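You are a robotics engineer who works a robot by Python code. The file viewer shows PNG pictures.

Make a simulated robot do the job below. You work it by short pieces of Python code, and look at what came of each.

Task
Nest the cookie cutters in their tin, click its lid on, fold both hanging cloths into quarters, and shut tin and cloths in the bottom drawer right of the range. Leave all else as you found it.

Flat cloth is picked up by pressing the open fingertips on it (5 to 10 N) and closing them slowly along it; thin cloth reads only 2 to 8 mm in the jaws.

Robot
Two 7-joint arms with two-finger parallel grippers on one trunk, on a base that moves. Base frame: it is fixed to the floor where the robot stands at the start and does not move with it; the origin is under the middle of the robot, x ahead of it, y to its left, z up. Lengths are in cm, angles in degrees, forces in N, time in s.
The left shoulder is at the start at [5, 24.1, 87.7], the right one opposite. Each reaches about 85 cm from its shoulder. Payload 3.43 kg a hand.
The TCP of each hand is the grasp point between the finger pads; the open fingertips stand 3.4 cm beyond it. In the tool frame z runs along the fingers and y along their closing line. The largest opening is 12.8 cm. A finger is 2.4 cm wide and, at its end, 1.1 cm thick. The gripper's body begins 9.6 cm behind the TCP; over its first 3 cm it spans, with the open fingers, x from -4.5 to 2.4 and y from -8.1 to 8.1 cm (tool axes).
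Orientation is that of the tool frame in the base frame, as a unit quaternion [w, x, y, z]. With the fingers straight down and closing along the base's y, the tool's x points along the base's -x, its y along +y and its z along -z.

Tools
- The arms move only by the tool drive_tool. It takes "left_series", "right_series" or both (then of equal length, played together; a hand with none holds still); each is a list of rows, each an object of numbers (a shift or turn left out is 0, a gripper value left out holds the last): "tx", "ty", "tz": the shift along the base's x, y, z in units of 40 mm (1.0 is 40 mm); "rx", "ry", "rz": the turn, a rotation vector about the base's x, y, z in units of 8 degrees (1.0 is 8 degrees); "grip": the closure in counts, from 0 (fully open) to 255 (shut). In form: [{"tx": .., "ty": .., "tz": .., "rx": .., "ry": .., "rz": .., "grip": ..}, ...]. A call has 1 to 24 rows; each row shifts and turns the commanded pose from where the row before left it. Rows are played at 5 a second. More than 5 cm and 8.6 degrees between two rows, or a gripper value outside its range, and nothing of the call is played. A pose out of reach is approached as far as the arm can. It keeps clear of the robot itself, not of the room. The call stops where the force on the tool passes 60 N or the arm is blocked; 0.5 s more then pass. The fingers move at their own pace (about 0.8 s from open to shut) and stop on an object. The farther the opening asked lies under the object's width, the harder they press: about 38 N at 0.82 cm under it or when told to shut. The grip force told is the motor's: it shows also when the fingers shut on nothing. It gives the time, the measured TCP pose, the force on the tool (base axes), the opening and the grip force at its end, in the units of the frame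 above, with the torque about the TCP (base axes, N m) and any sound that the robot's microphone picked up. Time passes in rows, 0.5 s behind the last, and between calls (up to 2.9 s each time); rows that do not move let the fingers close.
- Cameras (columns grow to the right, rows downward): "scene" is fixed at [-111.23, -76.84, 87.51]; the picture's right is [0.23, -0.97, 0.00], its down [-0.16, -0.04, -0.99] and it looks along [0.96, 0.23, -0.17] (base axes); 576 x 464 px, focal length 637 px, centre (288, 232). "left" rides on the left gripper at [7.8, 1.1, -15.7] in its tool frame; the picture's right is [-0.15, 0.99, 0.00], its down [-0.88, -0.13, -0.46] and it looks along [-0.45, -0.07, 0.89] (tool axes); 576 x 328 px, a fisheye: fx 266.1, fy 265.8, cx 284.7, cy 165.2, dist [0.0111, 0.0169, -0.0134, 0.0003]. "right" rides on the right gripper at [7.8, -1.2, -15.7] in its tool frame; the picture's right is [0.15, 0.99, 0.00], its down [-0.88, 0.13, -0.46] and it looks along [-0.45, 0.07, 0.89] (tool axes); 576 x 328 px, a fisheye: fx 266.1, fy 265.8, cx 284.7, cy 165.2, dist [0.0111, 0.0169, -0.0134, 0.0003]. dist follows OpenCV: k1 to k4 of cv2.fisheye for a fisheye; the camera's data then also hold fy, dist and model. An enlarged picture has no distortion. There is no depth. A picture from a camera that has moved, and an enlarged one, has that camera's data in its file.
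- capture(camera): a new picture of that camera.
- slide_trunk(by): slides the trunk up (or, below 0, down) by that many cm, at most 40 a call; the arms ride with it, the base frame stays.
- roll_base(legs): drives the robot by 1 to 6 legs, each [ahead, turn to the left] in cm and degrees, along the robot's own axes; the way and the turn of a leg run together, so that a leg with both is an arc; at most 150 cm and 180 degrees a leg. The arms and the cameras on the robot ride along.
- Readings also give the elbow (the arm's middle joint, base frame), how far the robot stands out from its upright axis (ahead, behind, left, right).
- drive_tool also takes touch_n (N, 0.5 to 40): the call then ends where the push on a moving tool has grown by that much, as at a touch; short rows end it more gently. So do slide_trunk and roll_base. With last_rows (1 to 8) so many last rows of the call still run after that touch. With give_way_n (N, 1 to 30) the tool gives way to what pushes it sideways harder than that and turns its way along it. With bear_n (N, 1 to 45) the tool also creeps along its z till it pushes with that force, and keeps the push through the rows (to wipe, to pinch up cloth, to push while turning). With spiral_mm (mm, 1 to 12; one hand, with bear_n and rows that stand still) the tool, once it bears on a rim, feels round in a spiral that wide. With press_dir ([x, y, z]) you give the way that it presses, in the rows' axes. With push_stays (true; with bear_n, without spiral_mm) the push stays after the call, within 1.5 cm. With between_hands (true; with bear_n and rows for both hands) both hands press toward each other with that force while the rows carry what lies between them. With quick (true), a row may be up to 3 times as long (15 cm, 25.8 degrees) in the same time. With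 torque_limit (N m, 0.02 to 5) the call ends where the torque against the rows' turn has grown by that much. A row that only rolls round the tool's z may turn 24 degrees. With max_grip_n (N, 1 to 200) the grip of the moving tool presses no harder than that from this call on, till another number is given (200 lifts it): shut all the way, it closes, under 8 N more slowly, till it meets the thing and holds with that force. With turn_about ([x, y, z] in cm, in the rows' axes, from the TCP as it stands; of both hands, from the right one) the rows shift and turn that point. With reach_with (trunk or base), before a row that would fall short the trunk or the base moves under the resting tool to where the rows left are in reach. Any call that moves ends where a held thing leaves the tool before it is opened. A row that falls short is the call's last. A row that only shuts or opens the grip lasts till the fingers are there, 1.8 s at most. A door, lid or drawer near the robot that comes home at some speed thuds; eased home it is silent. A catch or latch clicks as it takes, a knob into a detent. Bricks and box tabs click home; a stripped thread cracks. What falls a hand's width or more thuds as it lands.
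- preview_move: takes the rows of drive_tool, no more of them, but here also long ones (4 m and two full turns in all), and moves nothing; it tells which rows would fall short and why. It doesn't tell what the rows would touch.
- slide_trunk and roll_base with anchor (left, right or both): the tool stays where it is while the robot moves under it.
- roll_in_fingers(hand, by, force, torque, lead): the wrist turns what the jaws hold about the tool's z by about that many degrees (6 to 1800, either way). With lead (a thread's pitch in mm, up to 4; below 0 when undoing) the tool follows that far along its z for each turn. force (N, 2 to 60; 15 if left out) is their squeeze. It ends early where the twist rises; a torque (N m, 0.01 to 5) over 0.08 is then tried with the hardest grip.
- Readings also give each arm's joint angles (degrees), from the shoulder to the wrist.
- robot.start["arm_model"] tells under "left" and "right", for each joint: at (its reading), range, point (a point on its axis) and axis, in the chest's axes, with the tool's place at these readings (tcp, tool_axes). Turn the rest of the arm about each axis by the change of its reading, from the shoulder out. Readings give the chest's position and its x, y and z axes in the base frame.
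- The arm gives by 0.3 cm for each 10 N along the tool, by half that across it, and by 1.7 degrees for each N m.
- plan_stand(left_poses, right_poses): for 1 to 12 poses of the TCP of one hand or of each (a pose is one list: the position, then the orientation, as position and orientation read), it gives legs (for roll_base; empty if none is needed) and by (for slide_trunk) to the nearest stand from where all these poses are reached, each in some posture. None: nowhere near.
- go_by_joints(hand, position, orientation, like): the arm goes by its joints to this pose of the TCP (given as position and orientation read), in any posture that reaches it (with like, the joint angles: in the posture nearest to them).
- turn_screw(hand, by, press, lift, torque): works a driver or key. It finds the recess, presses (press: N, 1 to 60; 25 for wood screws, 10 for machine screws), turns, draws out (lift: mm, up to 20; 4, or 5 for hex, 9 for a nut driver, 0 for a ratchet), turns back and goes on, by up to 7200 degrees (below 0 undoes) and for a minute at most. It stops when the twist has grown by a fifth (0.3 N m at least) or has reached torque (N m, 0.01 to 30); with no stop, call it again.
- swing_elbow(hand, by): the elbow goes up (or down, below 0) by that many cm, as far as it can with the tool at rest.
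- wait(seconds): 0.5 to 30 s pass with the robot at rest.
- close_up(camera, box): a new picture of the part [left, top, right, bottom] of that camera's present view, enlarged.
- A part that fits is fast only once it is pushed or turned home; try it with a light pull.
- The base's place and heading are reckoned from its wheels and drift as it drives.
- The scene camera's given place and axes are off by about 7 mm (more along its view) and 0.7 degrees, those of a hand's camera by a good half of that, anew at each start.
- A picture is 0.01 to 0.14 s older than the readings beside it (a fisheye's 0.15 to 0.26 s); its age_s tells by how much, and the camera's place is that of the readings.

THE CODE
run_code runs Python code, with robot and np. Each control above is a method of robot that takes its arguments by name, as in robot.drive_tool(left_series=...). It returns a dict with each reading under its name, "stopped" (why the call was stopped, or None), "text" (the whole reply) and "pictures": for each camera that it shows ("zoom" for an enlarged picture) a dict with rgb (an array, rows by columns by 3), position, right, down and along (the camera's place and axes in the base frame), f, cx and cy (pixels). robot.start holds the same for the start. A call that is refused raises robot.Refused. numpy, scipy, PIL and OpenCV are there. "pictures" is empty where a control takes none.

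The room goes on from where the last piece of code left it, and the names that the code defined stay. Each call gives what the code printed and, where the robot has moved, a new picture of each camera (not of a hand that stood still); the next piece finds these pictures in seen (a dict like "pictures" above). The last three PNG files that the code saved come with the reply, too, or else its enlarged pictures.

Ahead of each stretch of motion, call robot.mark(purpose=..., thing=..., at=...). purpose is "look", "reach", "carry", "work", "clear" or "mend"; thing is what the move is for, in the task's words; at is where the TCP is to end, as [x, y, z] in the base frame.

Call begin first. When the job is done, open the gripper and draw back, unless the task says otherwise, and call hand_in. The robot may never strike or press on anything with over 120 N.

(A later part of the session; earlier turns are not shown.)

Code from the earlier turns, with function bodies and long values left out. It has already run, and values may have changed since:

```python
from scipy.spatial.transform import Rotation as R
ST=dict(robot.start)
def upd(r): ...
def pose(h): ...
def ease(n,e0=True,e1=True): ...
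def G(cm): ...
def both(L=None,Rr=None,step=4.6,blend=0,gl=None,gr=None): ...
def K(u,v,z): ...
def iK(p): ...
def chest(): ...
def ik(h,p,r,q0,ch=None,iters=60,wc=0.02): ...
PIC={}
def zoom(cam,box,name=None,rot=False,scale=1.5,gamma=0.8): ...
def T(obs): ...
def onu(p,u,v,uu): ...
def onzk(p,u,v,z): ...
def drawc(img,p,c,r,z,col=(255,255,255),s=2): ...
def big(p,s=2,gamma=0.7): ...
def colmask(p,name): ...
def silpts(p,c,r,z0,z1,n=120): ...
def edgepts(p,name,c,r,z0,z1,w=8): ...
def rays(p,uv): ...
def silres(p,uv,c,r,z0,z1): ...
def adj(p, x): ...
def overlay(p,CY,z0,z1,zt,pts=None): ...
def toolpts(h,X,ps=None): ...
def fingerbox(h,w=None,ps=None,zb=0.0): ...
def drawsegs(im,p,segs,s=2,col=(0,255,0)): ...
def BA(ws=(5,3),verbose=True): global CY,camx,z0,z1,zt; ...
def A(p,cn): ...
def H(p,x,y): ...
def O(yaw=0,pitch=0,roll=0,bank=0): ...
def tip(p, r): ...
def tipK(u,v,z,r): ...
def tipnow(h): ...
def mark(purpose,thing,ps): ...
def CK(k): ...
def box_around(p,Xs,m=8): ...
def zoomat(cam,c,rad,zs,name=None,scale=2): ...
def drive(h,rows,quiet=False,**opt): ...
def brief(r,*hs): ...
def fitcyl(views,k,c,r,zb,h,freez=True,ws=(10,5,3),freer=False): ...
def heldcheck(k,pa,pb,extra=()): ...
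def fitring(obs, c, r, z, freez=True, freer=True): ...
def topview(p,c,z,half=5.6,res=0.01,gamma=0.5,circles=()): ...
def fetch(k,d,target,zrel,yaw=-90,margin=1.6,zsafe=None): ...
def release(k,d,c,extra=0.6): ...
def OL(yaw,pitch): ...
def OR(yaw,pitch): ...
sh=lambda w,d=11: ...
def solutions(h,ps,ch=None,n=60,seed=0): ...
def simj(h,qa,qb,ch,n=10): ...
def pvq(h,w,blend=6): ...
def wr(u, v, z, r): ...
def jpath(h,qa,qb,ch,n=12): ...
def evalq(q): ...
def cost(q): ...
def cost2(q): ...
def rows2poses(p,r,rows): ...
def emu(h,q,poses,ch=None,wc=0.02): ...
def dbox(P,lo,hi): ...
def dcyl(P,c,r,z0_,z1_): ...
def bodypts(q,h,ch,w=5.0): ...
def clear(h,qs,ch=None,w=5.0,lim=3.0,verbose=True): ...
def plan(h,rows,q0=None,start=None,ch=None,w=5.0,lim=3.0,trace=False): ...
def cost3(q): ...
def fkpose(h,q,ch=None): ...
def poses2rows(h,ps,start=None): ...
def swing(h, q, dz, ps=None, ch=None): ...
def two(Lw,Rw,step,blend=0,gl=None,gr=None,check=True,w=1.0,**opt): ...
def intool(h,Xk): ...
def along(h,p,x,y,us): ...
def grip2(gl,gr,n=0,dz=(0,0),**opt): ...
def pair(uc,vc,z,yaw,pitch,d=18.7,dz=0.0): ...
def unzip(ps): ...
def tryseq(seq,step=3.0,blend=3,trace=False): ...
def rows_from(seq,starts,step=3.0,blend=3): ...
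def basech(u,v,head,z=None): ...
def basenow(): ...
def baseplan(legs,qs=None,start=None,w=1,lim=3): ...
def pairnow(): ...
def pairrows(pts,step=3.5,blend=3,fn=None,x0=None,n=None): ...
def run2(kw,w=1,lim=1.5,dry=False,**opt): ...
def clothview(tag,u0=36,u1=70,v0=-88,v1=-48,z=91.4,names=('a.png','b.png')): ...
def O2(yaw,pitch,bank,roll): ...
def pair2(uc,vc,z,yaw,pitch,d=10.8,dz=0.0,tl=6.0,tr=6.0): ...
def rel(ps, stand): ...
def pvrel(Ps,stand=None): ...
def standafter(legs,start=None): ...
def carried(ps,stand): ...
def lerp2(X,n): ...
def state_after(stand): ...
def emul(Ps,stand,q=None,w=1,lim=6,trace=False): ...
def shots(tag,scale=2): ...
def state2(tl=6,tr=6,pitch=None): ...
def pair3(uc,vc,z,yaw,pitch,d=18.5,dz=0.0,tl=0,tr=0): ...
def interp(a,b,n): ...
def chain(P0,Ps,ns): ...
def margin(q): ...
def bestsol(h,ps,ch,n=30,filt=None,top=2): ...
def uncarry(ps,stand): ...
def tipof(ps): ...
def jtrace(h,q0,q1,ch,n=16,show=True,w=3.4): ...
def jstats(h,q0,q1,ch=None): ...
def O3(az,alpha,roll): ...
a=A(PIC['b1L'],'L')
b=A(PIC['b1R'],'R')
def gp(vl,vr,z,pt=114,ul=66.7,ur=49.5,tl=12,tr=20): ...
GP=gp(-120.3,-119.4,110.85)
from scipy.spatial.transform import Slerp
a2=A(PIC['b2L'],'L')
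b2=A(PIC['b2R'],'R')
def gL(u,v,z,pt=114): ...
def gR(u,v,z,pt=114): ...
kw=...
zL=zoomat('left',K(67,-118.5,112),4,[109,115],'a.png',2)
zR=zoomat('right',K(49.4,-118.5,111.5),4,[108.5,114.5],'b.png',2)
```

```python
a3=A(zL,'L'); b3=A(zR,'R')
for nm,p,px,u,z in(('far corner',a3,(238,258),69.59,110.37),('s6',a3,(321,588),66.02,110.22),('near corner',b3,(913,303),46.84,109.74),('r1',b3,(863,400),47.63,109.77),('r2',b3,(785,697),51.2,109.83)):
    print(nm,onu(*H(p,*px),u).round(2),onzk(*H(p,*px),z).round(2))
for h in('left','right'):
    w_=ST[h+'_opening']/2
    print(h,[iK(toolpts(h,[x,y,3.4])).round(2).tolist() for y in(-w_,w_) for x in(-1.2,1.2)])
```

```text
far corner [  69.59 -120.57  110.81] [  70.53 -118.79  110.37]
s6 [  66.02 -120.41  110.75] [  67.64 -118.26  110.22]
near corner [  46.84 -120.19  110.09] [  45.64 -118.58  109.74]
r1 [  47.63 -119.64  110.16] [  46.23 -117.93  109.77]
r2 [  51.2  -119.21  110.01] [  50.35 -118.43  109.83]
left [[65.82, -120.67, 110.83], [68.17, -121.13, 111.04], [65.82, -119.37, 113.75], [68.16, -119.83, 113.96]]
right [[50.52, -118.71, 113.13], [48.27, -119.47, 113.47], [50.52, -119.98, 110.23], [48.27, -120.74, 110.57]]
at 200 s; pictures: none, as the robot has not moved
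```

```python
dL=K(0,0.85,-0.2)/4; dR=K(0,0.25,0)/4
rw=lambda d,f,**k:dict(tx=float(d[0]*f),ty=float(d[1]*f),tz=float(d[2]*f),**k)
L=[rw(dL,.5),rw(dL,.5),dict(),dict(),dict(tz=0.06,grip=G(2.2)),dict(tz=0.06,grip=G(1.2)),dict(grip=255),dict(),dict()]
Rr=[rw(dR,.5),rw(dR,.5),dict(),dict(),dict(tz=0.05,grip=G(2.2)),dict(tz=0.05,grip=G(1.2)),dict(grip=255),dict(),dict()]
r=upd(robot.drive_tool(left_series=L,right_series=Rr)); brief(r)
zL=zoomat('left',K(67,-118.5,112.5),4,[109.5,115.5],'a.png',2); zR=zoomat('right',K(49.4,-118.5,112),4,[109,115],'b.png',2)
```

```text
t 203.0 stopped: None {}
  left tip [  67.02 -119.4   112.69] F [-2.1, -1.8, -0.7] T [-0.15, 0.26, 0.02] open 0.25 gf 38.2 elb [ 63. -69. 113.] j [73, 19, -100, 47, 55, 53, -62]
  right tip [  49.37 -119.46  112.25] F [-2.0, -4.6, -1.6] T [-0.8, 0.14, 0.25] open 0.18 gf 37.8 elb [  11. -101.   95.] j [25, 9, -52, 99, -83, -74, -21]
   {'left_mean force': [-2.14, -1.8, -0.69], 'right_mean force': [-2.0, -4.58, -1.61], 'stops so far': 1}
at 203 s; pictures: scene, right, left, a.png, b.png
```

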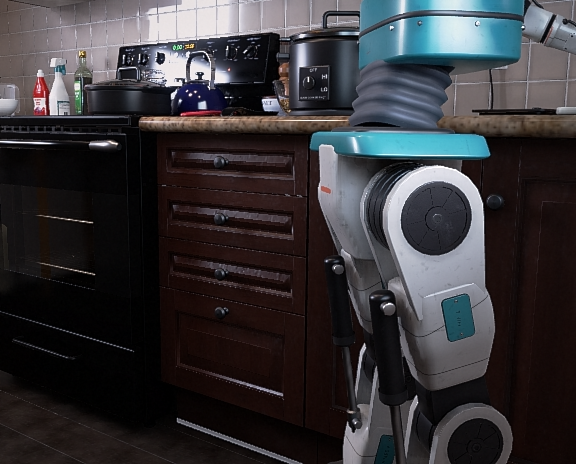

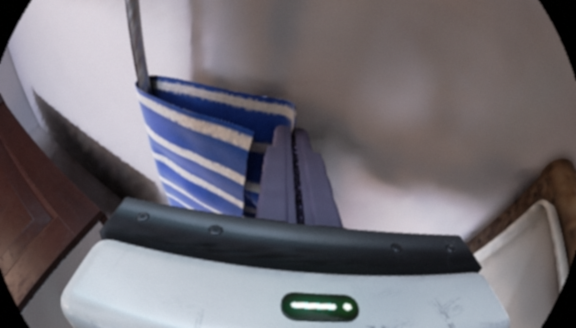

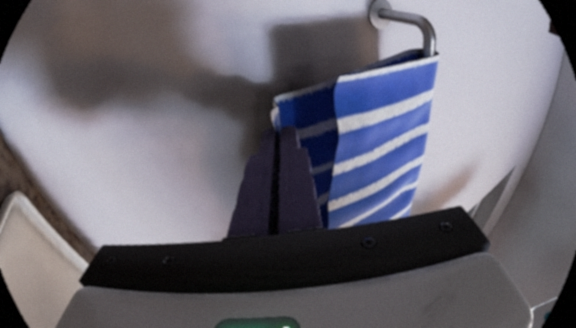

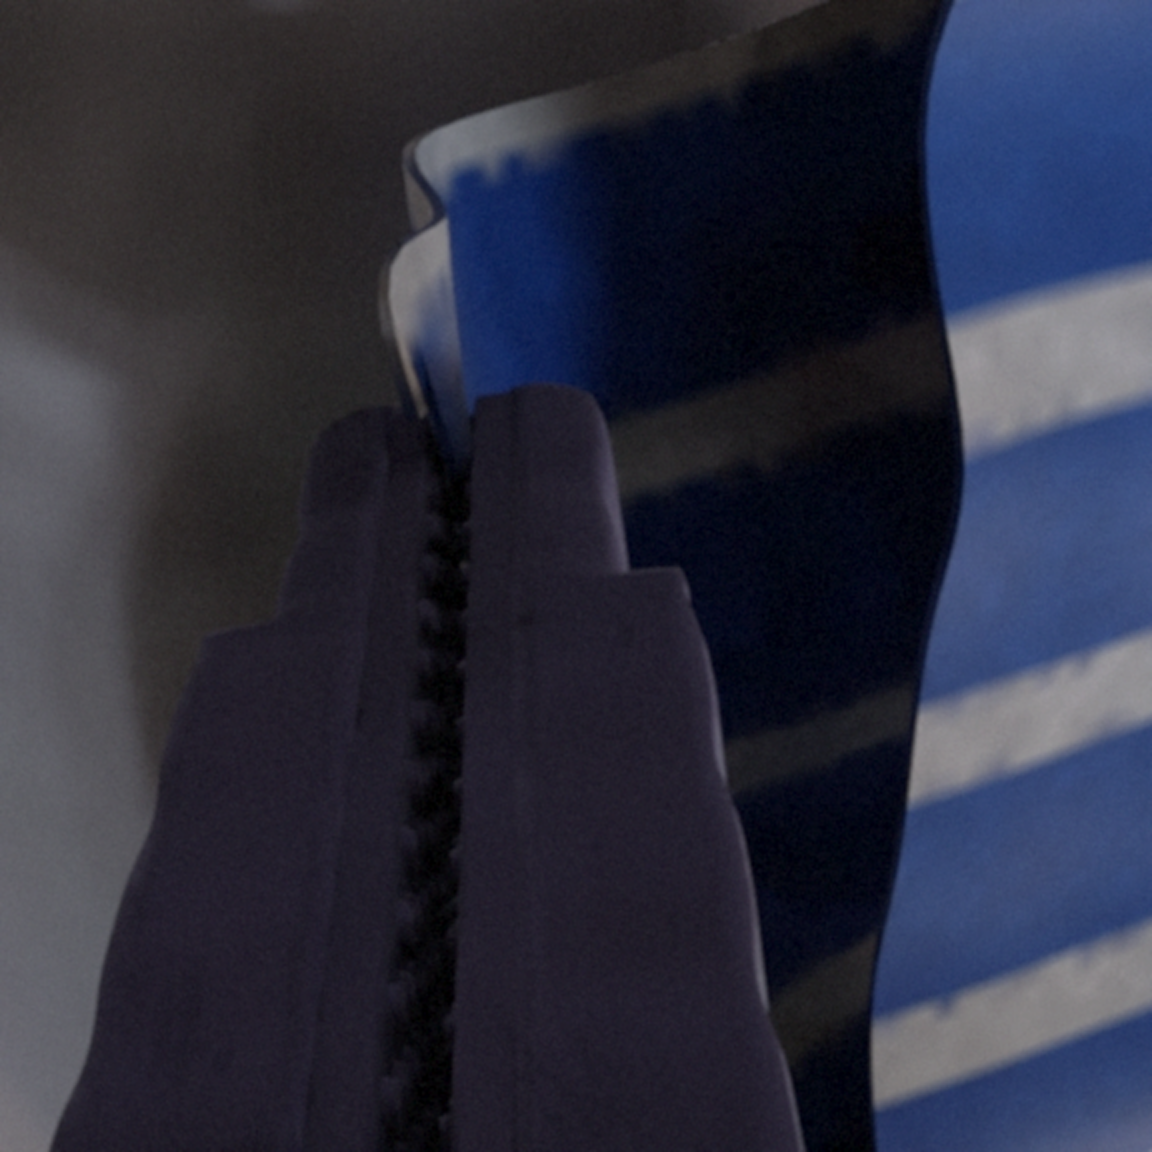

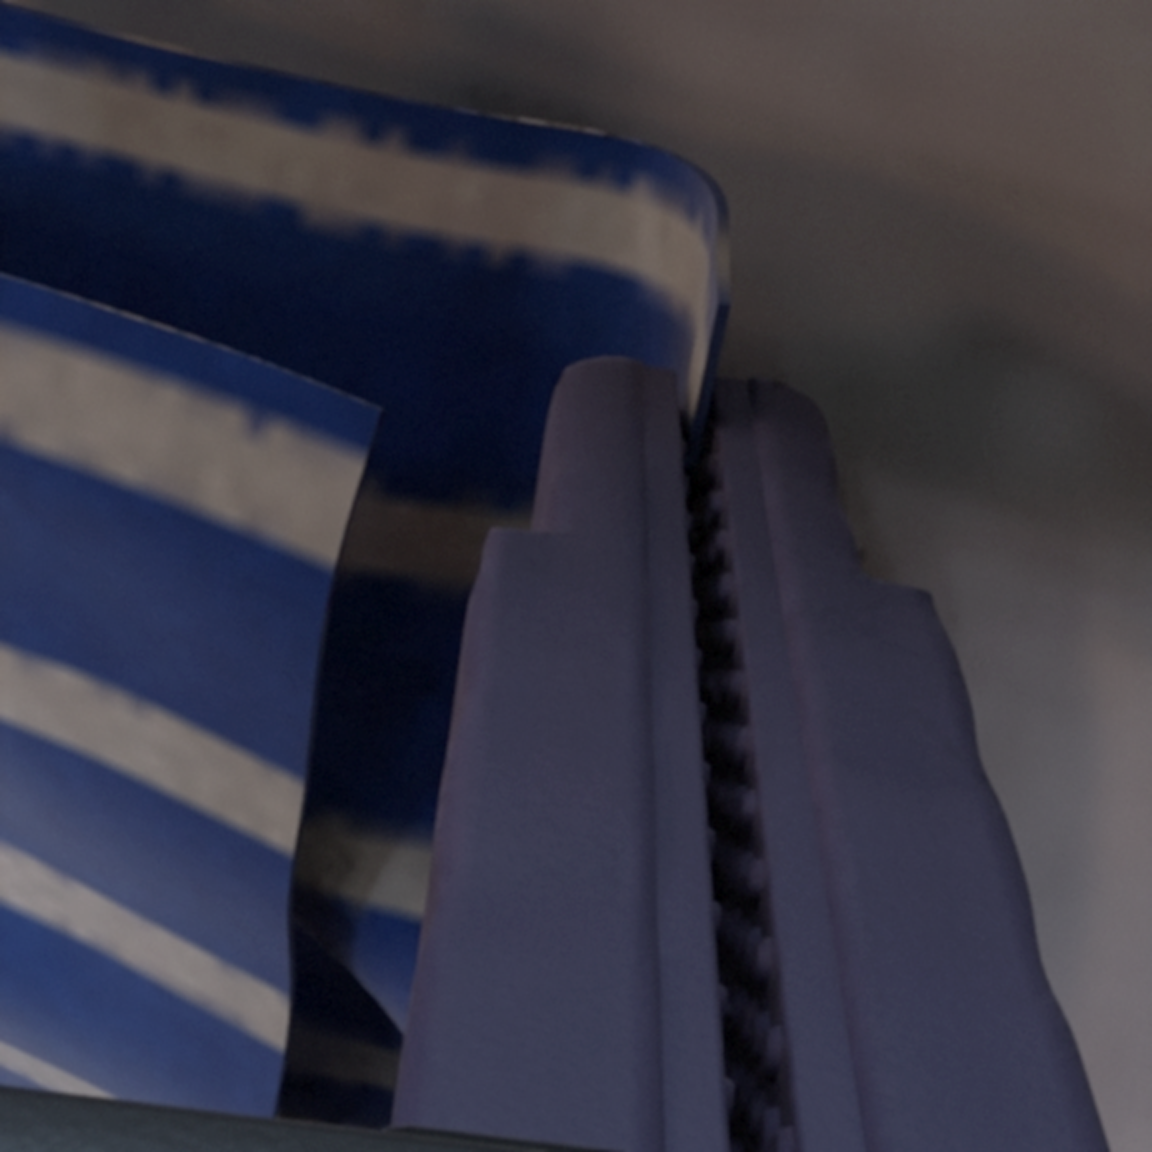

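```python
LEG2=[[-21.2,28]]; stF=standafter(LEG2); print(np.round(stF,1))
chB=chest(); qLn=np.array(ST['left_joint angles']); qRn=np.array(ST['right_joint angles'])
P1=(tipK(68,-111,104,O2(-88,80,-10,90)),tipK(50,-111,104,O2(-80,80,18,-90)))
qL1=ik('left',*P1[0],[80,35,-106,80,60,15,-70],wc=0)[0]; print('P1',qL1.round(0)); jtrace('left',qLn,qL1,chB,6)
for car in((52,-102,124,-40,50),(54,-101,124,-45,50),(56,-98,124,-35,50)):
    C=pair2(*car,19.0,0,0,0)
    qLc,e1,e2,pts=ik('left',*C[0],[115,20,-115,115,55,-65,10],wc=0); print(car,qLc.round(0),round(e1,2))
    jtrace('left',qL1,qLc,chB,12)
    bestsol('right',C[1],chB,filt=lambda q:q[1]<90 and q[5]<0,top=3)
```

```text
[ -1.4 -57.9 -16.4]
P1 [  91.   42. -117.   85.   57.   20.  -56.]
      [  73.   19. -100.   47.   55.   53.  -62.] tip [  67. -119.  113.] elb [ 63. -69. 113.] wr [ 73. -95. 102.]
      [  76.   22. -103.   53.   55.   48.  -61.] tip [  67. -119.  112.] elb [ 65. -67. 115.] wr [ 73. -94. 104.]
      [  79.   26. -106.   59.   55.   42.  -60.] tip [  67. -118.  111.] elb [ 66. -66. 116.] wr [ 73. -93. 105.]
      [  82.   30. -108.   66.   56.   37.  -59.] tip [  68. -117.  109.] elb [ 67. -64. 118.] wr [ 73. -91. 106.]
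      [  85.   34. -111.   72.   56.   31.  -58.] tip [  68. -115.  108.] elb [ 67. -62. 119.] wr [ 73. -89. 107.]
      [  88.   38. -114.   78.   57.   25.  -57.] tip [  68. -113.  106.] elb [ 68. -60. 121.] wr [ 72. -87. 108.]
      [  91.   42. -117.   85.   57.   20.  -56.] tip [  68. -111.  104.] elb [ 68. -58. 122.] wr [ 72. -85. 109.]
   left close: {('body', 'tin'): (2.8, 6), ('fingers', 'wall'): (2.5, 0)}
(52, -102, 124, -40, 50) [ 141.   31. -101.  122.   85.  -84.    5.] 0.0
      [  91.   42. -117.   85.   57.   20.  -56.] tip [  68. -111.  104.] elb [ 68. -58. 122.] wr [ 72. -85. 109.]
      [  99.   40. -114.   91.   62.    3.  -46.] tip [  67. -113.  109.] elb [ 68. -59. 126.] wr [ 68. -87. 116.]
      [ 107.   38. -111.   97.   66.  -15.  -36.] tip [  64. -113.  113.] elb [ 67. -59. 129.] wr [ 64. -89. 124.]
      [ 116.   36. -109.  104.   71.  -32.  -26.] tip [  61. -111.  116.] elb [ 66. -59. 133.] wr [ 59. -89. 130.]
      [ 124.   35. -106.  110.   76.  -50.  -16.] tip [  59. -107.  118.] elb [ 64. -59. 137.] wr [ 54. -87. 135.]
      [ 132.   33. -103.  116.   80.  -67.   -6.] tip [  58. -102.  121.] elb [ 62. -58. 140.] wr [ 48. -85. 139.]
      [ 141.   31. -101.  122.   85.  -84.    5.] tip [ 58. -95. 124.] elb [ 60. -57. 144.] wr [ 42. -81. 141.]
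   left close: {('upper arm', 'upper'): (3.6, 7), ('elbow', 'upper'): (2.3, 7), ('body', 'tin'): (2.8, 0)}
(54, -101, 124, -45, 50) [ 141.   38. -104.  123.   83.  -78.   -5.] 0.0
      [  91.   42. -117.   85.   57.   20.  -56.] tip [  68. -111.  104.] elb [ 68. -58. 122.] wr [ 72. -85. 109.]
      [  99.   41. -115.   91.   61.    4.  -47.] tip [  67. -113.  109.] elb [ 68. -58. 126.] wr [ 69. -87. 116.]
      [ 107.   41. -112.   98.   66.  -13.  -39.] tip [  66. -112.  113.] elb [ 67. -58. 129.] wr [ 65. -87. 123.]
      [ 116.   40. -110.  104.   70.  -29.  -30.] tip [  64. -110.  116.] elb [ 66. -58. 133.] wr [ 61. -87. 130.]
      [ 124.   39. -108.  111.   75.  -46.  -22.] tip [  62. -106.  119.] elb [ 65. -57. 136.] wr [ 56. -85. 135.]
      [ 133.   39. -106.  117.   79.  -62.  -13.] tip [  61. -101.  121.] elb [ 63. -55. 139.] wr [ 51. -83. 139.]
      [ 141.   38. -104.  123.   83.  -78.   -5.] tip [ 61. -94. 124.] elb [ 61. -54. 142.] wr [ 46. -80. 141.]
   left close: {('upper arm', 'upper'): (3.4, 7), ('elbow', 'upper'): (2.1, 7), ('body', 'tin'): (2.8, 0)}
(56, -98, 124, -35, 50) [ 143.   38. -103.  127.   86.  -87.    4.] 0.0
      [  91.   42. -117.   85.   57.   20.  -56.] tip [  68. -111.  104.] elb [ 68. -58. 122.] wr [ 72. -85. 109.]
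      [  99.   41. -115.   92.   62.    2.  -46.] tip [  67. -113.  109.] elb [ 68. -58. 126.] wr [ 69. -87. 116.]
      [ 108.   41. -112.   99.   67.  -16.  -36.] tip [  66. -112.  113.] elb [ 67. -58. 129.] wr [ 65. -87. 124.]
      [ 117.   40. -110.  106.   71.  -34.  -26.] tip [  64. -109.  116.] elb [ 66. -57. 133.] wr [ 60. -87. 130.]
      [ 126.   40. -108.  113.   76.  -51.  -16.] tip [  62. -104.  118.] elb [ 65. -56. 137.] wr [ 55. -85. 135.]
      [ 134.   39. -105.  120.   81.  -69.   -6.] tip [ 61. -98. 121.] elb [ 63. -55. 140.] wr [ 50. -82. 139.]
      [ 143.   38. -103.  127.   86.  -87.    4.] tip [ 61. -90. 124.] elb [ 61. -53. 143.] wr [ 45. -78. 141.]
   left close: {('upper arm', 'upper'): (3.4, 7), ('elbow', 'upper'): (2.1, 7), ('body', 'tin'): (2.8, 0)}
at 203 s; pictures: none, as the robot has not moved
```

```python
def build(car,tl=0,tr=0,n1=8,n2=16,show=True):
    C=pair2(*car,19.0,0,tl,tr)
    qLc=ik('left',*C[0],[115,35,-115,120,55,-50,0],wc=0)[0]
    off=pose('left')[0]-fkpose('left',qLn)[0]
    Q=np.array([qLn,qL1,qLc]); Rs=[pose('right'),P1[1],C[1]]; sl=Slerp([0,1,2],R.concatenate([p[1] for p in Rs]))
    dv=[tipof(a)-tipof(b) for a,b in((pose('left'),pose('right')),P1,C)]
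    an=[np.arctan2(d_[1],d_[0]) for d_ in dv]; ln=[np.hypot(d_[0],d_[1]) for d_ in dv]; dzs=[d_[2] for d_ in dv]
    n=n1+n2; s=np.interp(ease(n)[1:],[0,n1/n,1],[0,1,2]); Lp_=[];Rp_=[]
    for t in s:
        b=min(0.15,t,2-t); ts=t+b*np.linspace(-1,1,7)
        q=np.mean([[np.interp(x,[0,1,2],Q[:,j]) for j in range(7)] for x in ts],0); p,rr=fkpose('left',q); pl_=(p+off*max(0,1-t),rr); Lp_.append(pl_)
        f=lambda arr:np.mean(np.interp(ts,[0,1,2],arr)); tp=tipof(pl_)-[f(ln)*np.cos(f(an)),f(ln)*np.sin(f(an)),f(dzs)]
        Rp_.append(tipK(*tp,sl(np.clip(ts,0,2)).mean()))
    if show: print('qLc',qLc.round(0),[tipof(p).round(0).tolist() for p in Rp_[::4]])
    return Lp_,Rp_,C
for car,tl,tr in(((53,-100,124,-32,78),0,0),((54,-100,124,-35,82),0,8),((55,-99,124,-38,80),0,10)):
    Lp_,Rp_,C=build(car,tl,tr); kw=dict(left_series=poses2rows('left',Lp_),right_series=poses2rows('right',Rp_))
    print(car,'max step',[round(max(np.linalg.norm([r_['tx'],r_['ty'],r_['tz']])*4 for r_ in kw[k]),1) for k in kw],[round(max(np.linalg.norm([r_['rx'],r_['ry'],r_['rz']])*8 for r_ in kw[k]),1) for k in kw])
    qL,_=plan('left',kw['left_series'],w=0.3,lim=4); qR,_=plan('right',kw['right_series'],w=0.3,lim=4)
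    print('  ->',robot.preview_move(**kw)['text'][:300]); baseplan(LEG2,{'left':qL,'right':qR},w=0.3,lim=5)
    print('  after drive',[tipof(carried(p,stF)).round(1) for p in C])
```

```text
qLc [ 133.   20. -103.  141.   57. -111.   36.] [[49.0, -119.0, 112.0], [50.0, -116.0, 108.0], [48.0, -114.0, 105.0], [41.0, -118.0, 106.0], [41.0, -117.0, 109.0], [45.0, -112.0, 117.0]]
(53, -100, 124, -32, 78) max step [np.float64(3.6), np.float64(3.6)] [np.float64(8.2), np.float64(4.6)]
left 24 rows; max err 0.0 0.0 end q [ 130.   20. -101.  141.   55. -113.   34.] elbow [ 60. -65. 141.]
   left close: {('elbow', 'upper'): (3.5, 18), ('body', 'tin'): (3.5, 6), ('fingers', 'wall'): (3.3, 0)}
right 24 rows; max err 2.8 3.9 end q [  47.    2.  -34.  142.   -5. -108.  -64.] elbow [  20. -106.  103.]
   right close: {('fingers', 'wall'): (3.1, 0)}
  -> right hand would fall short: row 17, 18, 19, 20, 21, 22, 23 (row 17: joint 4 at its end (1 is at the shoulder); short by 1.3 cm and 2.0 degrees; another posture of the arm reaches the last pose; with reach_with the robot looks for a place from which the rows are in reach)
base -> -1.4 -57.9 -16.4 close: {}
  after drive [array([ 46.1, -59.2, 124. ]), array([ 44.8, -78.2, 124. ])]
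qLc [ 131.   23. -107.  143.   46. -110.   34.] [[49.0, -119.0, 112.0], [50.0, -116.0, 108.0], [48.0, -114.0, 104.0], [42.0, -117.0, 104.0], [43.0, -116.0, 108.0], [47.0, -112.0, 117.0]]
(54, -100, 124, -35, 82) max step [np.float64(3.6), np.float64(3.6)] [np.float64(8.1), np.float64(4.6)]
left 24 rows; max err 0.3 0.8 end q [ 124.   25. -102.  143.   42. -114.   29.] elbow [ 62. -64. 138.]
   left close: {('elbow', 'upper'): (3.3, 20), ('body', 'tin'): (3.4, 7), ('fingers', 'wall'): (3.3, 0)}
right 24 rows; max err 1.3 1.7 end q [ 45.  11. -34. 143.   3. -97. -58.] elbow [  17. -109.  102.]
   right close: {('upper arm', 'sill'): (3.4, 22), ('elbow', 'sill'): (2.1, 22), ('fingers', 'wall'): (3.1, 0)}
  -> right hand would fall short: row 20, 21, 22, 23 (row 20: joint 4 at its end (1 is at the shoulder); short by 2.9 cm and 2.0 degrees; another posture of the arm reaches the last pose; with reach_with the robot looks for a place from which the rows are in reach)
base -> -1.4 -57.9 -16.4 close: {('right', 'upper arm', 'sill'): (4.8, -42), ('right', 'elbow', 'sill'): (3.5, -42)}
  after drive [array([ 47.5, -58.8, 124. ]), array([ 45.1, -77.6, 124. ])]
qLc [ 133.   32. -109.  143.   44. -103.   29.] [[49.0, -119.0, 112.0], [50.0, -116.0, 108.0], [48.0, -113.0, 104.0], [44.0, -116.0, 106.0], [45.0, -115.0, 110.0], [49.0, -111.0, 119.0]]
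(55, -99, 124, -38, 80) max step [np.float64(3.5), np.float64(3.4)] [np.float64(7.6), np.float64(4.6)]
left 24 rows; max err 0.0 0.0 end q [ 121.   34.  -98.  143.   39. -110.   21.] elbow [ 65. -60. 136.]
   left close: {('upper arm', 'upper'): (3.7, 22), ('elbow', 'upper'): (2.4, 22), ('body', 'tin'): (3.4, 7), ('fingers', 'wall'): (3.3, 0)}
right 24 rows; max err 0.0 0.0 end q [  47.    1.  -34.  138.   -2. -102.  -63.] elbow [  21. -106.  103.]
   right close: {('fingers', 'wall'): (3.1, 0)}
  -> every row is in reach
base -> -1.4 -57.9 -16.4 close: {('left', 'elbow', 'upper'): (4.1, -42)}
  after drive [array([ 48.4, -57.5, 124. ]), array([ 45.1, -76.2, 124. ])]
at 203 s; pictures: scene
```

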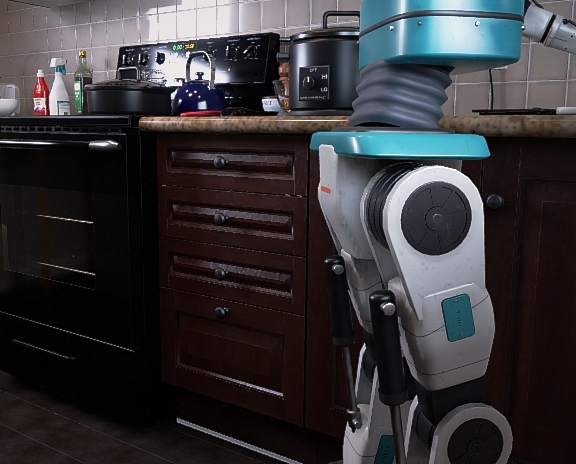

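```python
LEG2=[[-23.5,30]]; stF=standafter(LEG2); print(np.round(stF,1)); VC2=-71.7
for car,tl,tr in(((56,-104,123.5,-40,66),0,0),((56,-105,123.5,-42,68),0,5),((57,-104,123.5,-45,64),0,5)):
    Lp_,Rp_,C=build(car,tl,tr); kw=dict(left_series=poses2rows('left',Lp_),right_series=poses2rows('right',Rp_))
    print(car,'max step',[round(max(np.linalg.norm([r_['rx'],r_['ry'],r_['rz']])*8 for r_ in kw[k]),1) for k in kw])
    qL,_=plan('left',kw['left_series'],w=0.3,lim=4); qR,_=plan('right',kw['right_series'],w=0.3,lim=4)
    print('  ->',robot.preview_move(**kw)['text'][:300]); baseplan(LEG2,{'left':qL,'right':qR},w=0.3,lim=5)
    CF=tuple(carried(p,stF) for p in C); print('  after drive',[tipof(p).round(1) for p in CF])
    LD=[pair2(46.5,VC2,120.5,0,60,19.6,0,0,0),pair2(60,VC2,111,0,55,19.6,0,0,0),pair2(61.8,VC2,104.5,0,55,19.6,0,0,0),pair2(46.7,VC2,93,0,55,19.6,0,0,0)]
    emul(chain(CF,LD,[4,6,3,6]),stF,{'left':qL,'right':qR},w=0.3,lim=4,trace=5)
    s2=chain(CF,LD,[2,2,1,3]); Lq=Lp_[1::2]+[rel(p[0],stF) for p in s2]; Rq=Rp_[1::2]+[rel(p[1],stF) for p in s2]
    print('  ->>',robot.preview_move(left_series=poses2rows('left',Lq),right_series=poses2rows('right',Rq))['text'][:300])
```

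```text
[ -3.5 -57.1 -14.4]
qLc [ 136.   32. -107.  130.   59.  -85.   16.] [[49.0, -119.0, 112.0], [50.0, -116.0, 108.0], [49.0, -113.0, 105.0], [45.0, -117.0, 109.0], [45.0, -118.0, 113.0], [48.0, -114.0, 119.0]]
(56, -104, 123.5, -40, 66) max step [np.float64(6.1), np.float64(4.6)]
left 24 rows; max err 0.0 0.0 end q [128.  33. -99. 130.  56. -91.  12.] elbow [ 63. -59. 139.]
   left close: {('upper arm', 'upper'): (3.7, 20), ('elbow', 'upper'): (2.4, 20), ('body', 'tin'): (3.5, 6), ('fingers', 'wall'): (3.3, 0)}
right 24 rows; max err 1.2 2.9 end q [  51.  -14.  -26.  127.  -17. -114.  -77.] elbow [  27. -100.  105.]
   right close: {('fingers', 'wall'): (3.1, 0), ('fingers', 'rail'): (3.6, 22)}
  -> every row is in reach
base -> -3.5 -57.1 -14.4 close: {}
  after drive [array([ 49.9, -58.9, 123.5]), array([ 46.6, -77.6, 123.5])]
   left max err 0.0 0.0 end q [  93.   10. -121.  118.   34.  -99.   43.] elbow [ 38. -39. 123.]
         [127.  29. -99. 129.  59. -94.  15.] [ 32. -28. 139.] [ 25. -56. 134.]
         [ 123.   19. -104.  118.   62.  -95.   21.] [ 34. -33. 138.] [ 28. -62. 132.]
         [ 112.   21. -112.  103.   51.  -80.   14.] [ 37. -33. 133.] [ 38. -62. 124.]
         [ 101.   17. -117.  112.   40.  -88.   31.] [ 38. -36. 127.] [ 32. -62. 114.]
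      {}
   right max err 1.9 4.7 end q [  5.   3. -18. 123.   1. -73. -85.] elbow [ -0. -84.  92.]
         [  50.  -14.  -22.  128.  -14. -114.  -81.] [ 21. -80. 105.] [ 22. -75. 134.]
         [  46.  -10.  -11.  120.    0. -109.  -89.] [ 19. -82. 103.] [ 28. -81. 132.]
         [ 44.  -8. -13.  98.   2. -87. -87.] [ 19. -83. 102.] [ 38. -81. 124.]
         [ 23.  -2. -16. 111.   2. -79. -86.] [  9. -84.  95.] [ 32. -81. 114.]
      {}
  ->> every row is in reach
qLc [ 134.   32. -108.  130.   55.  -83.   15.] [[49.0, -119.0, 112.0], [50.0, -116.0, 108.0], [49.0, -113.0, 105.0], [45.0, -117.0, 108.0], [45.0, -118.0, 113.0], [48.0, -115.0, 119.0]]
(56, -105, 123.5, -42, 68) max step [np.float64(5.9), np.float64(4.6)]
left 24 rows; max err 0.0 0.0 end q [124.  34. -99. 130.  51. -91.  10.] elbow [ 64. -59. 137.]
   left close: {('upper arm', 'upper'): (3.7, 20), ('elbow', 'upper'): (2.4, 20), ('body', 'tin'): (3.5, 6), ('fingers', 'wall'): (3.3, 0)}
right 24 rows; max err 0.1 0.3 end q [  51.   -7.  -25.  130.   -7. -114.  -72.] elbow [  25. -103.  105.]
   right close: {('fingers', 'wall'): (3.1, 0), ('fingers', 'rail'): (3.4, 23)}
  -> every row is in reach
base -> -3.5 -57.1 -14.4 close: {('left', 'elbow', 'upper'): (4.6, -42)}
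  after drive [array([ 50.7, -59.8, 123.5]), array([ 46.8, -78.4, 123.5])]
   left max err 0.0 0.0 end q [  91.   10. -120.  118.   33.  -99.   42.] elbow [ 38. -39. 122.]
         [124.  29. -98. 129.  55. -94.  14.] [ 33. -28. 138.] [ 25. -56. 134.]
         [ 121.   20. -102.  118.   61.  -96.   20.] [ 34. -33. 138.] [ 28. -62. 132.]
         [ 110.   21. -110.  103.   50.  -81.   13.] [ 37. -33. 132.] [ 38. -62. 124.]
         [ 100.   17. -116.  112.   39.  -89.   29.] [ 38. -35. 127.] [ 32. -62. 114.]
      {}
   right max err 1.6 3.8 end q [  9.  12. -23. 123.   2. -72. -75.] elbow [  0. -89.  93.]
         [  51.   -6.  -22.  130.   -4. -114.  -74.] [ 21. -84. 104.] [ 22. -77. 134.]
         [  48.   -0.  -17.  120.    9. -108.  -78.] [ 19. -87. 103.] [ 28. -81. 132.]
         [ 46.  -0. -20.  98.   8. -86. -79.] [ 19. -87. 103.] [ 38. -81. 124.]
         [ 26.   6. -23. 111.   6. -79. -77.] [  9. -88.  96.] [ 32. -81. 114.]
      {}
  ->> every row is in reach
qLc [ 136.   38. -109.  129.   59.  -76.    7.] [[49.0, -119.0, 112.0], [50.0, -116.0, 108.0], [49.0, -113.0, 106.0], [47.0, -116.0, 109.0], [46.0, -117.0, 114.0], [48.0, -114.0, 120.0]]
(57, -104, 123.5, -45, 64) max step [np.float64(5.5), np.float64(4.6)]
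left 24 rows; max err 0.0 0.0 end q [ 127.   39. -100.  129.   57.  -83.    3.] elbow [ 64. -56. 137.]
   left close: {('upper arm', 'upper'): (3.4, 20), ('elbow', 'upper'): (2.1, 20), ('body', 'tin'): (3.5, 6), ('fingers', 'wall'): (3.3, 0)}
right 24 rows; max err 1.4 3.4 end q [  51.  -19.  -24.  126.  -21. -114.  -80.] elbow [ 28. -98. 106.]
   right close: {('fingers', 'wall'): (3.1, 0), ('fingers', 'rail'): (3.8, 22)}
  -> every row is in reach
base -> -3.5 -57.1 -14.4 close: {('left', 'elbow', 'upper'): (4.4, -42)}
  after drive [array([ 51.6, -58.5, 123.5]), array([ 46.6, -76.9, 123.5])]
   left max err 0.0 0.0 end q [  93.   10. -121.  118.   35.  -98.   43.] elbow [ 38. -39. 123.]
         [127.  34. -99. 128.  59. -88.   9.] [ 32. -25. 139.] [ 27. -55. 135.]
         [ 123.   19. -104.  118.   62.  -94.   21.] [ 34. -33. 139.] [ 28. -62. 132.]
         [ 112.   20. -112.  103.   51.  -80.   15.] [ 37. -33. 133.] [ 38. -62. 124.]
         [ 101.   17. -117.  112.   40.  -88.   31.] [ 38. -36. 127.] [ 32. -62. 114.]
      {}
   right max err 1.8 4.4 end q [  4.   0. -16. 123.  -0. -73. -88.] elbow [ -0. -82.  92.]
         [  50.  -19.  -19.  127.  -18. -114.  -85.] [ 21. -77. 105.] [ 23. -75. 135.]
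         [  45.  -15.   -8.  120.   -4. -108.  -94.] [ 19. -79. 103.] [ 28. -81. 132.]
         [ 43. -11. -10.  98.  -1. -87. -91.] [ 19. -81. 102.] [ 38. -81. 124.]
         [ 22.  -5. -14. 111.  -0. -79. -89.] [  9. -82.  95.] [ 32. -81. 114.]
      {}
  ->> every row is in reach
at 203 s; pictures: scene
```

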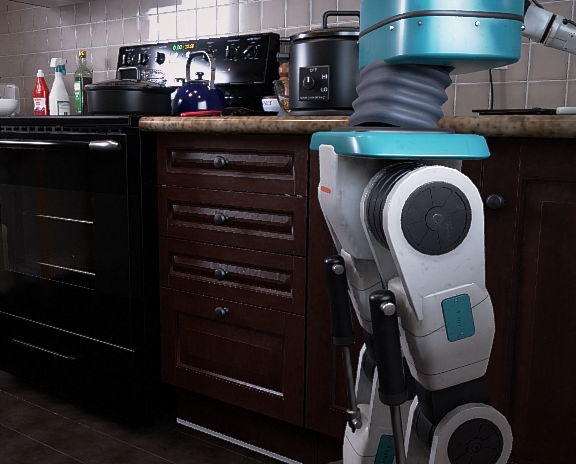

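```python
P1=(tipK(68,-110.3,103.7,O2(-88,80,-10,90)),tipK(50,-110.3,103.7,O2(-80,80,18,-90)))
qL1=ik('left',*P1[0],[80,35,-106,80,60,15,-70],wc=0)[0]
Lp_,Rp_,C=build((56,-104.5,121.5,-42,71),0,7,n1=9,n2=15); kw=dict(left_series=poses2rows('left',Lp_),right_series=poses2rows('right',Rp_))
mark('carry','blue cloth',C[1])
qL,_=plan('left',kw['left_series'],w=0.3,lim=4); qR,_=plan('right',kw['right_series'],w=0.3,lim=4)
r=run2(kw,w=0.3,lim=2.5)
shots('b4'); baseplan(LEG2,w=0.3,lim=5)
```

```text
qLc [ 130.   31. -110.  134.   47.  -87.   20.] [[49.0, -119.0, 112.0], [50.0, -117.0, 109.0], [49.0, -112.0, 104.0], [45.0, -116.0, 106.0], [44.0, -117.0, 109.0], [48.0, -114.0, 116.0]]
left 24 rows; max err 0.0 0.0 end q [117.  34. -98. 134.  42. -95.  12.] elbow [ 65. -60. 135.]
   left close: {('upper arm', 'upper'): (3.8, 23), ('elbow', 'upper'): (2.5, 23), ('body', 'tin'): (3.0, 8), ('fingers', 'wall'): (3.3, 0)}
right 24 rows; max err 0.0 0.0 end q [  45.   -1.  -28.  134.   -5. -108.  -68.] elbow [  21. -104.  102.]
   right close: {('fingers', 'wall'): (3.1, 0)}
left 24 rows; max err 0.0 0.0 end q [117.  34. -98. 134.  42. -95.  12.] elbow [ 65. -60. 135.]
   left close: {}
right 24 rows; max err 0.0 0.0 end q [  45.   -1.  -28.  134.   -5. -108.  -68.] elbow [  21. -104.  102.]
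   right close: {}
  -> every row is in reach
t 208.4 stopped: None {}
  left tip [ 62.32 -97.46 121.43] F [0.6, -3.2, -1.2] T [0.12, 0.04, 0.01] open 0.25 gf 38.1 elb [ 66. -60. 134.] j [116, 34, -97, 134, 42, -96, 11]
  right tip [  49.63 -111.5   121.58] F [0.2, -1.3, 0.8] T [-0.02, -0.06, 0.17] open 0.18 gf 38.0 elb [  21. -105.  102.] j [46, 0, -29, 134, -4, -108, -66]
   {'stops so far': 1}
base -> -3.5 -57.2 -14.4 close: {('left', 'elbow', 'upper'): (4.1, -42)}
at 209 s; pictures: scene, right, left, a.png, b.png
```

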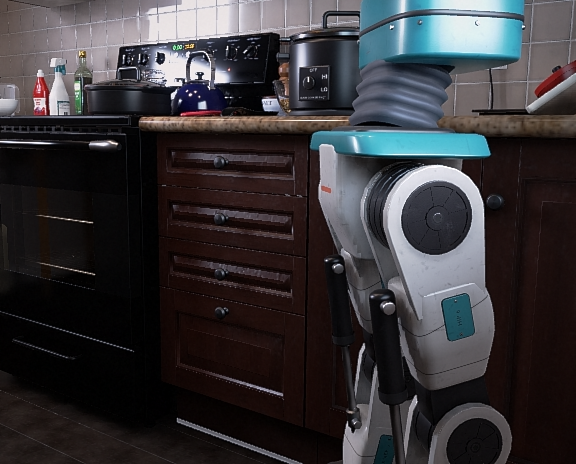

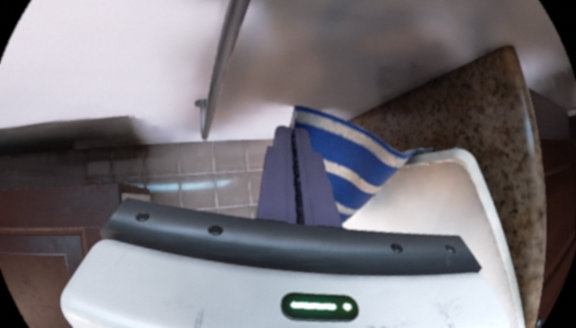

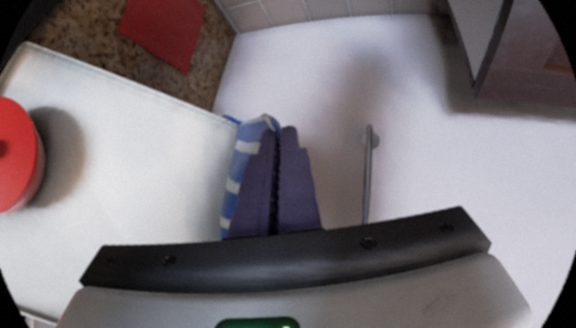

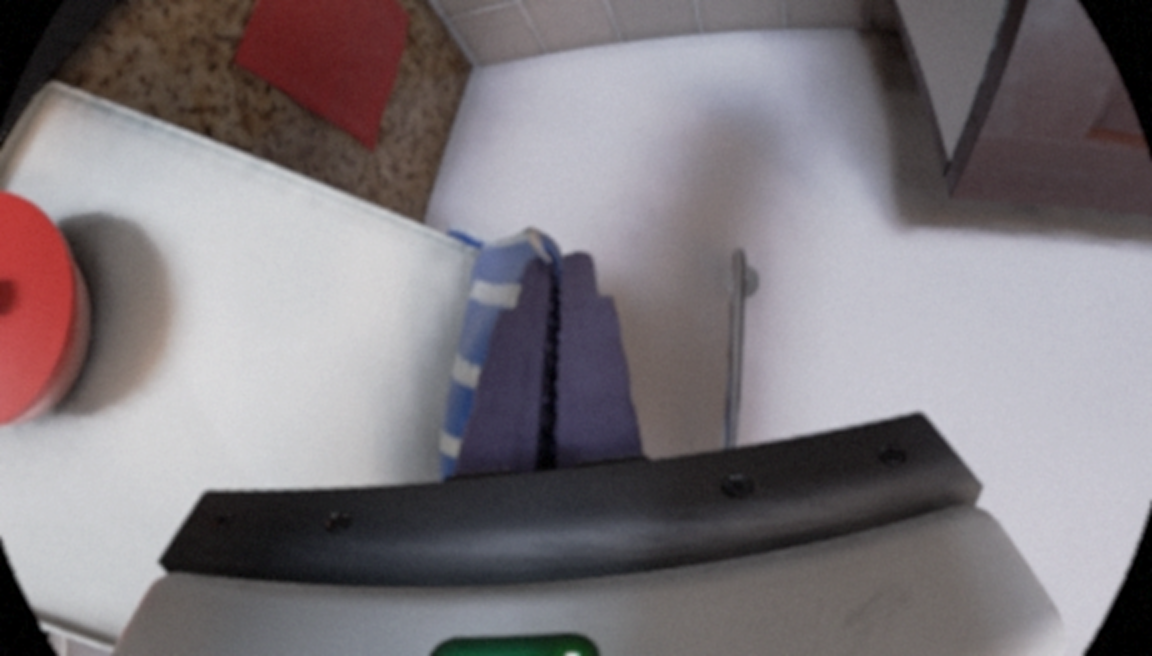

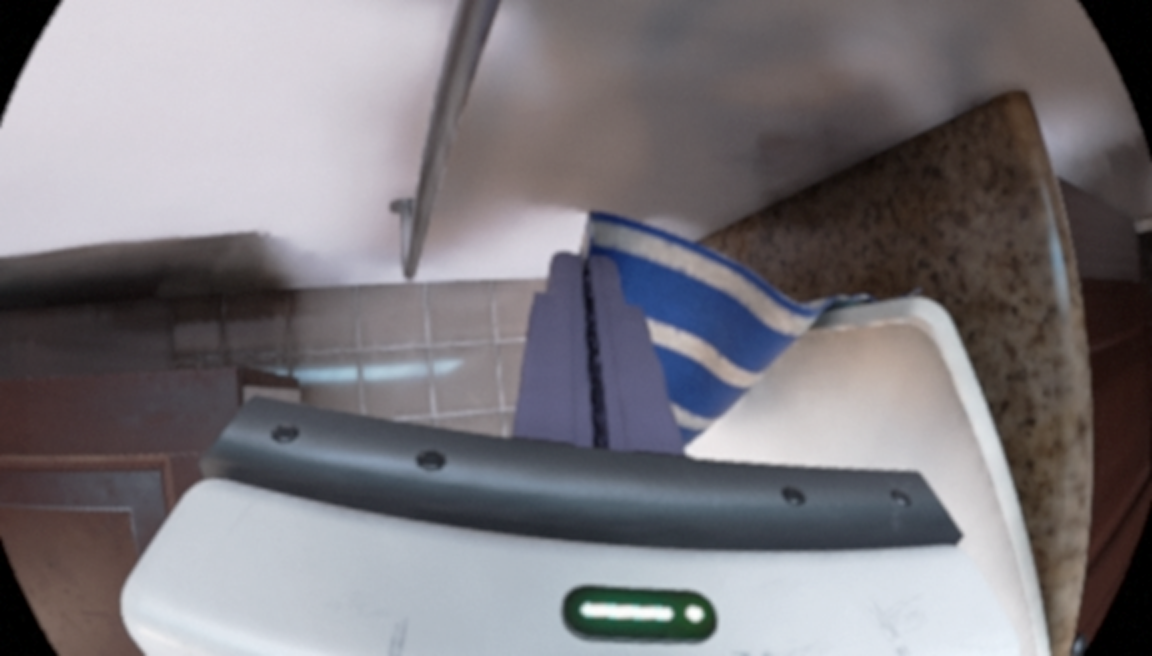

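```python
zS=zoom('scene',[476,40,576,130],'c.png',False,2); PIC['b4S']=zS
zR=zoom('right',[345,100,485,200],'b.png',False,2); PIC['b4R']=zR
zL=zoom('left',[195,85,305,200],'a.png',False,2); PIC['b4L']=zL
aL=A(PIC['b4Lf'],'L'); aR=A(PIC['b4Rf'],'R')
print(ST['left_ft_force'],ST['right_ft_force'])
```

```text
[0.6, -3.2, -1.2] [0.2, -1.3, 0.8]
at 210 s; pictures: c.png, b.png, a.png
```

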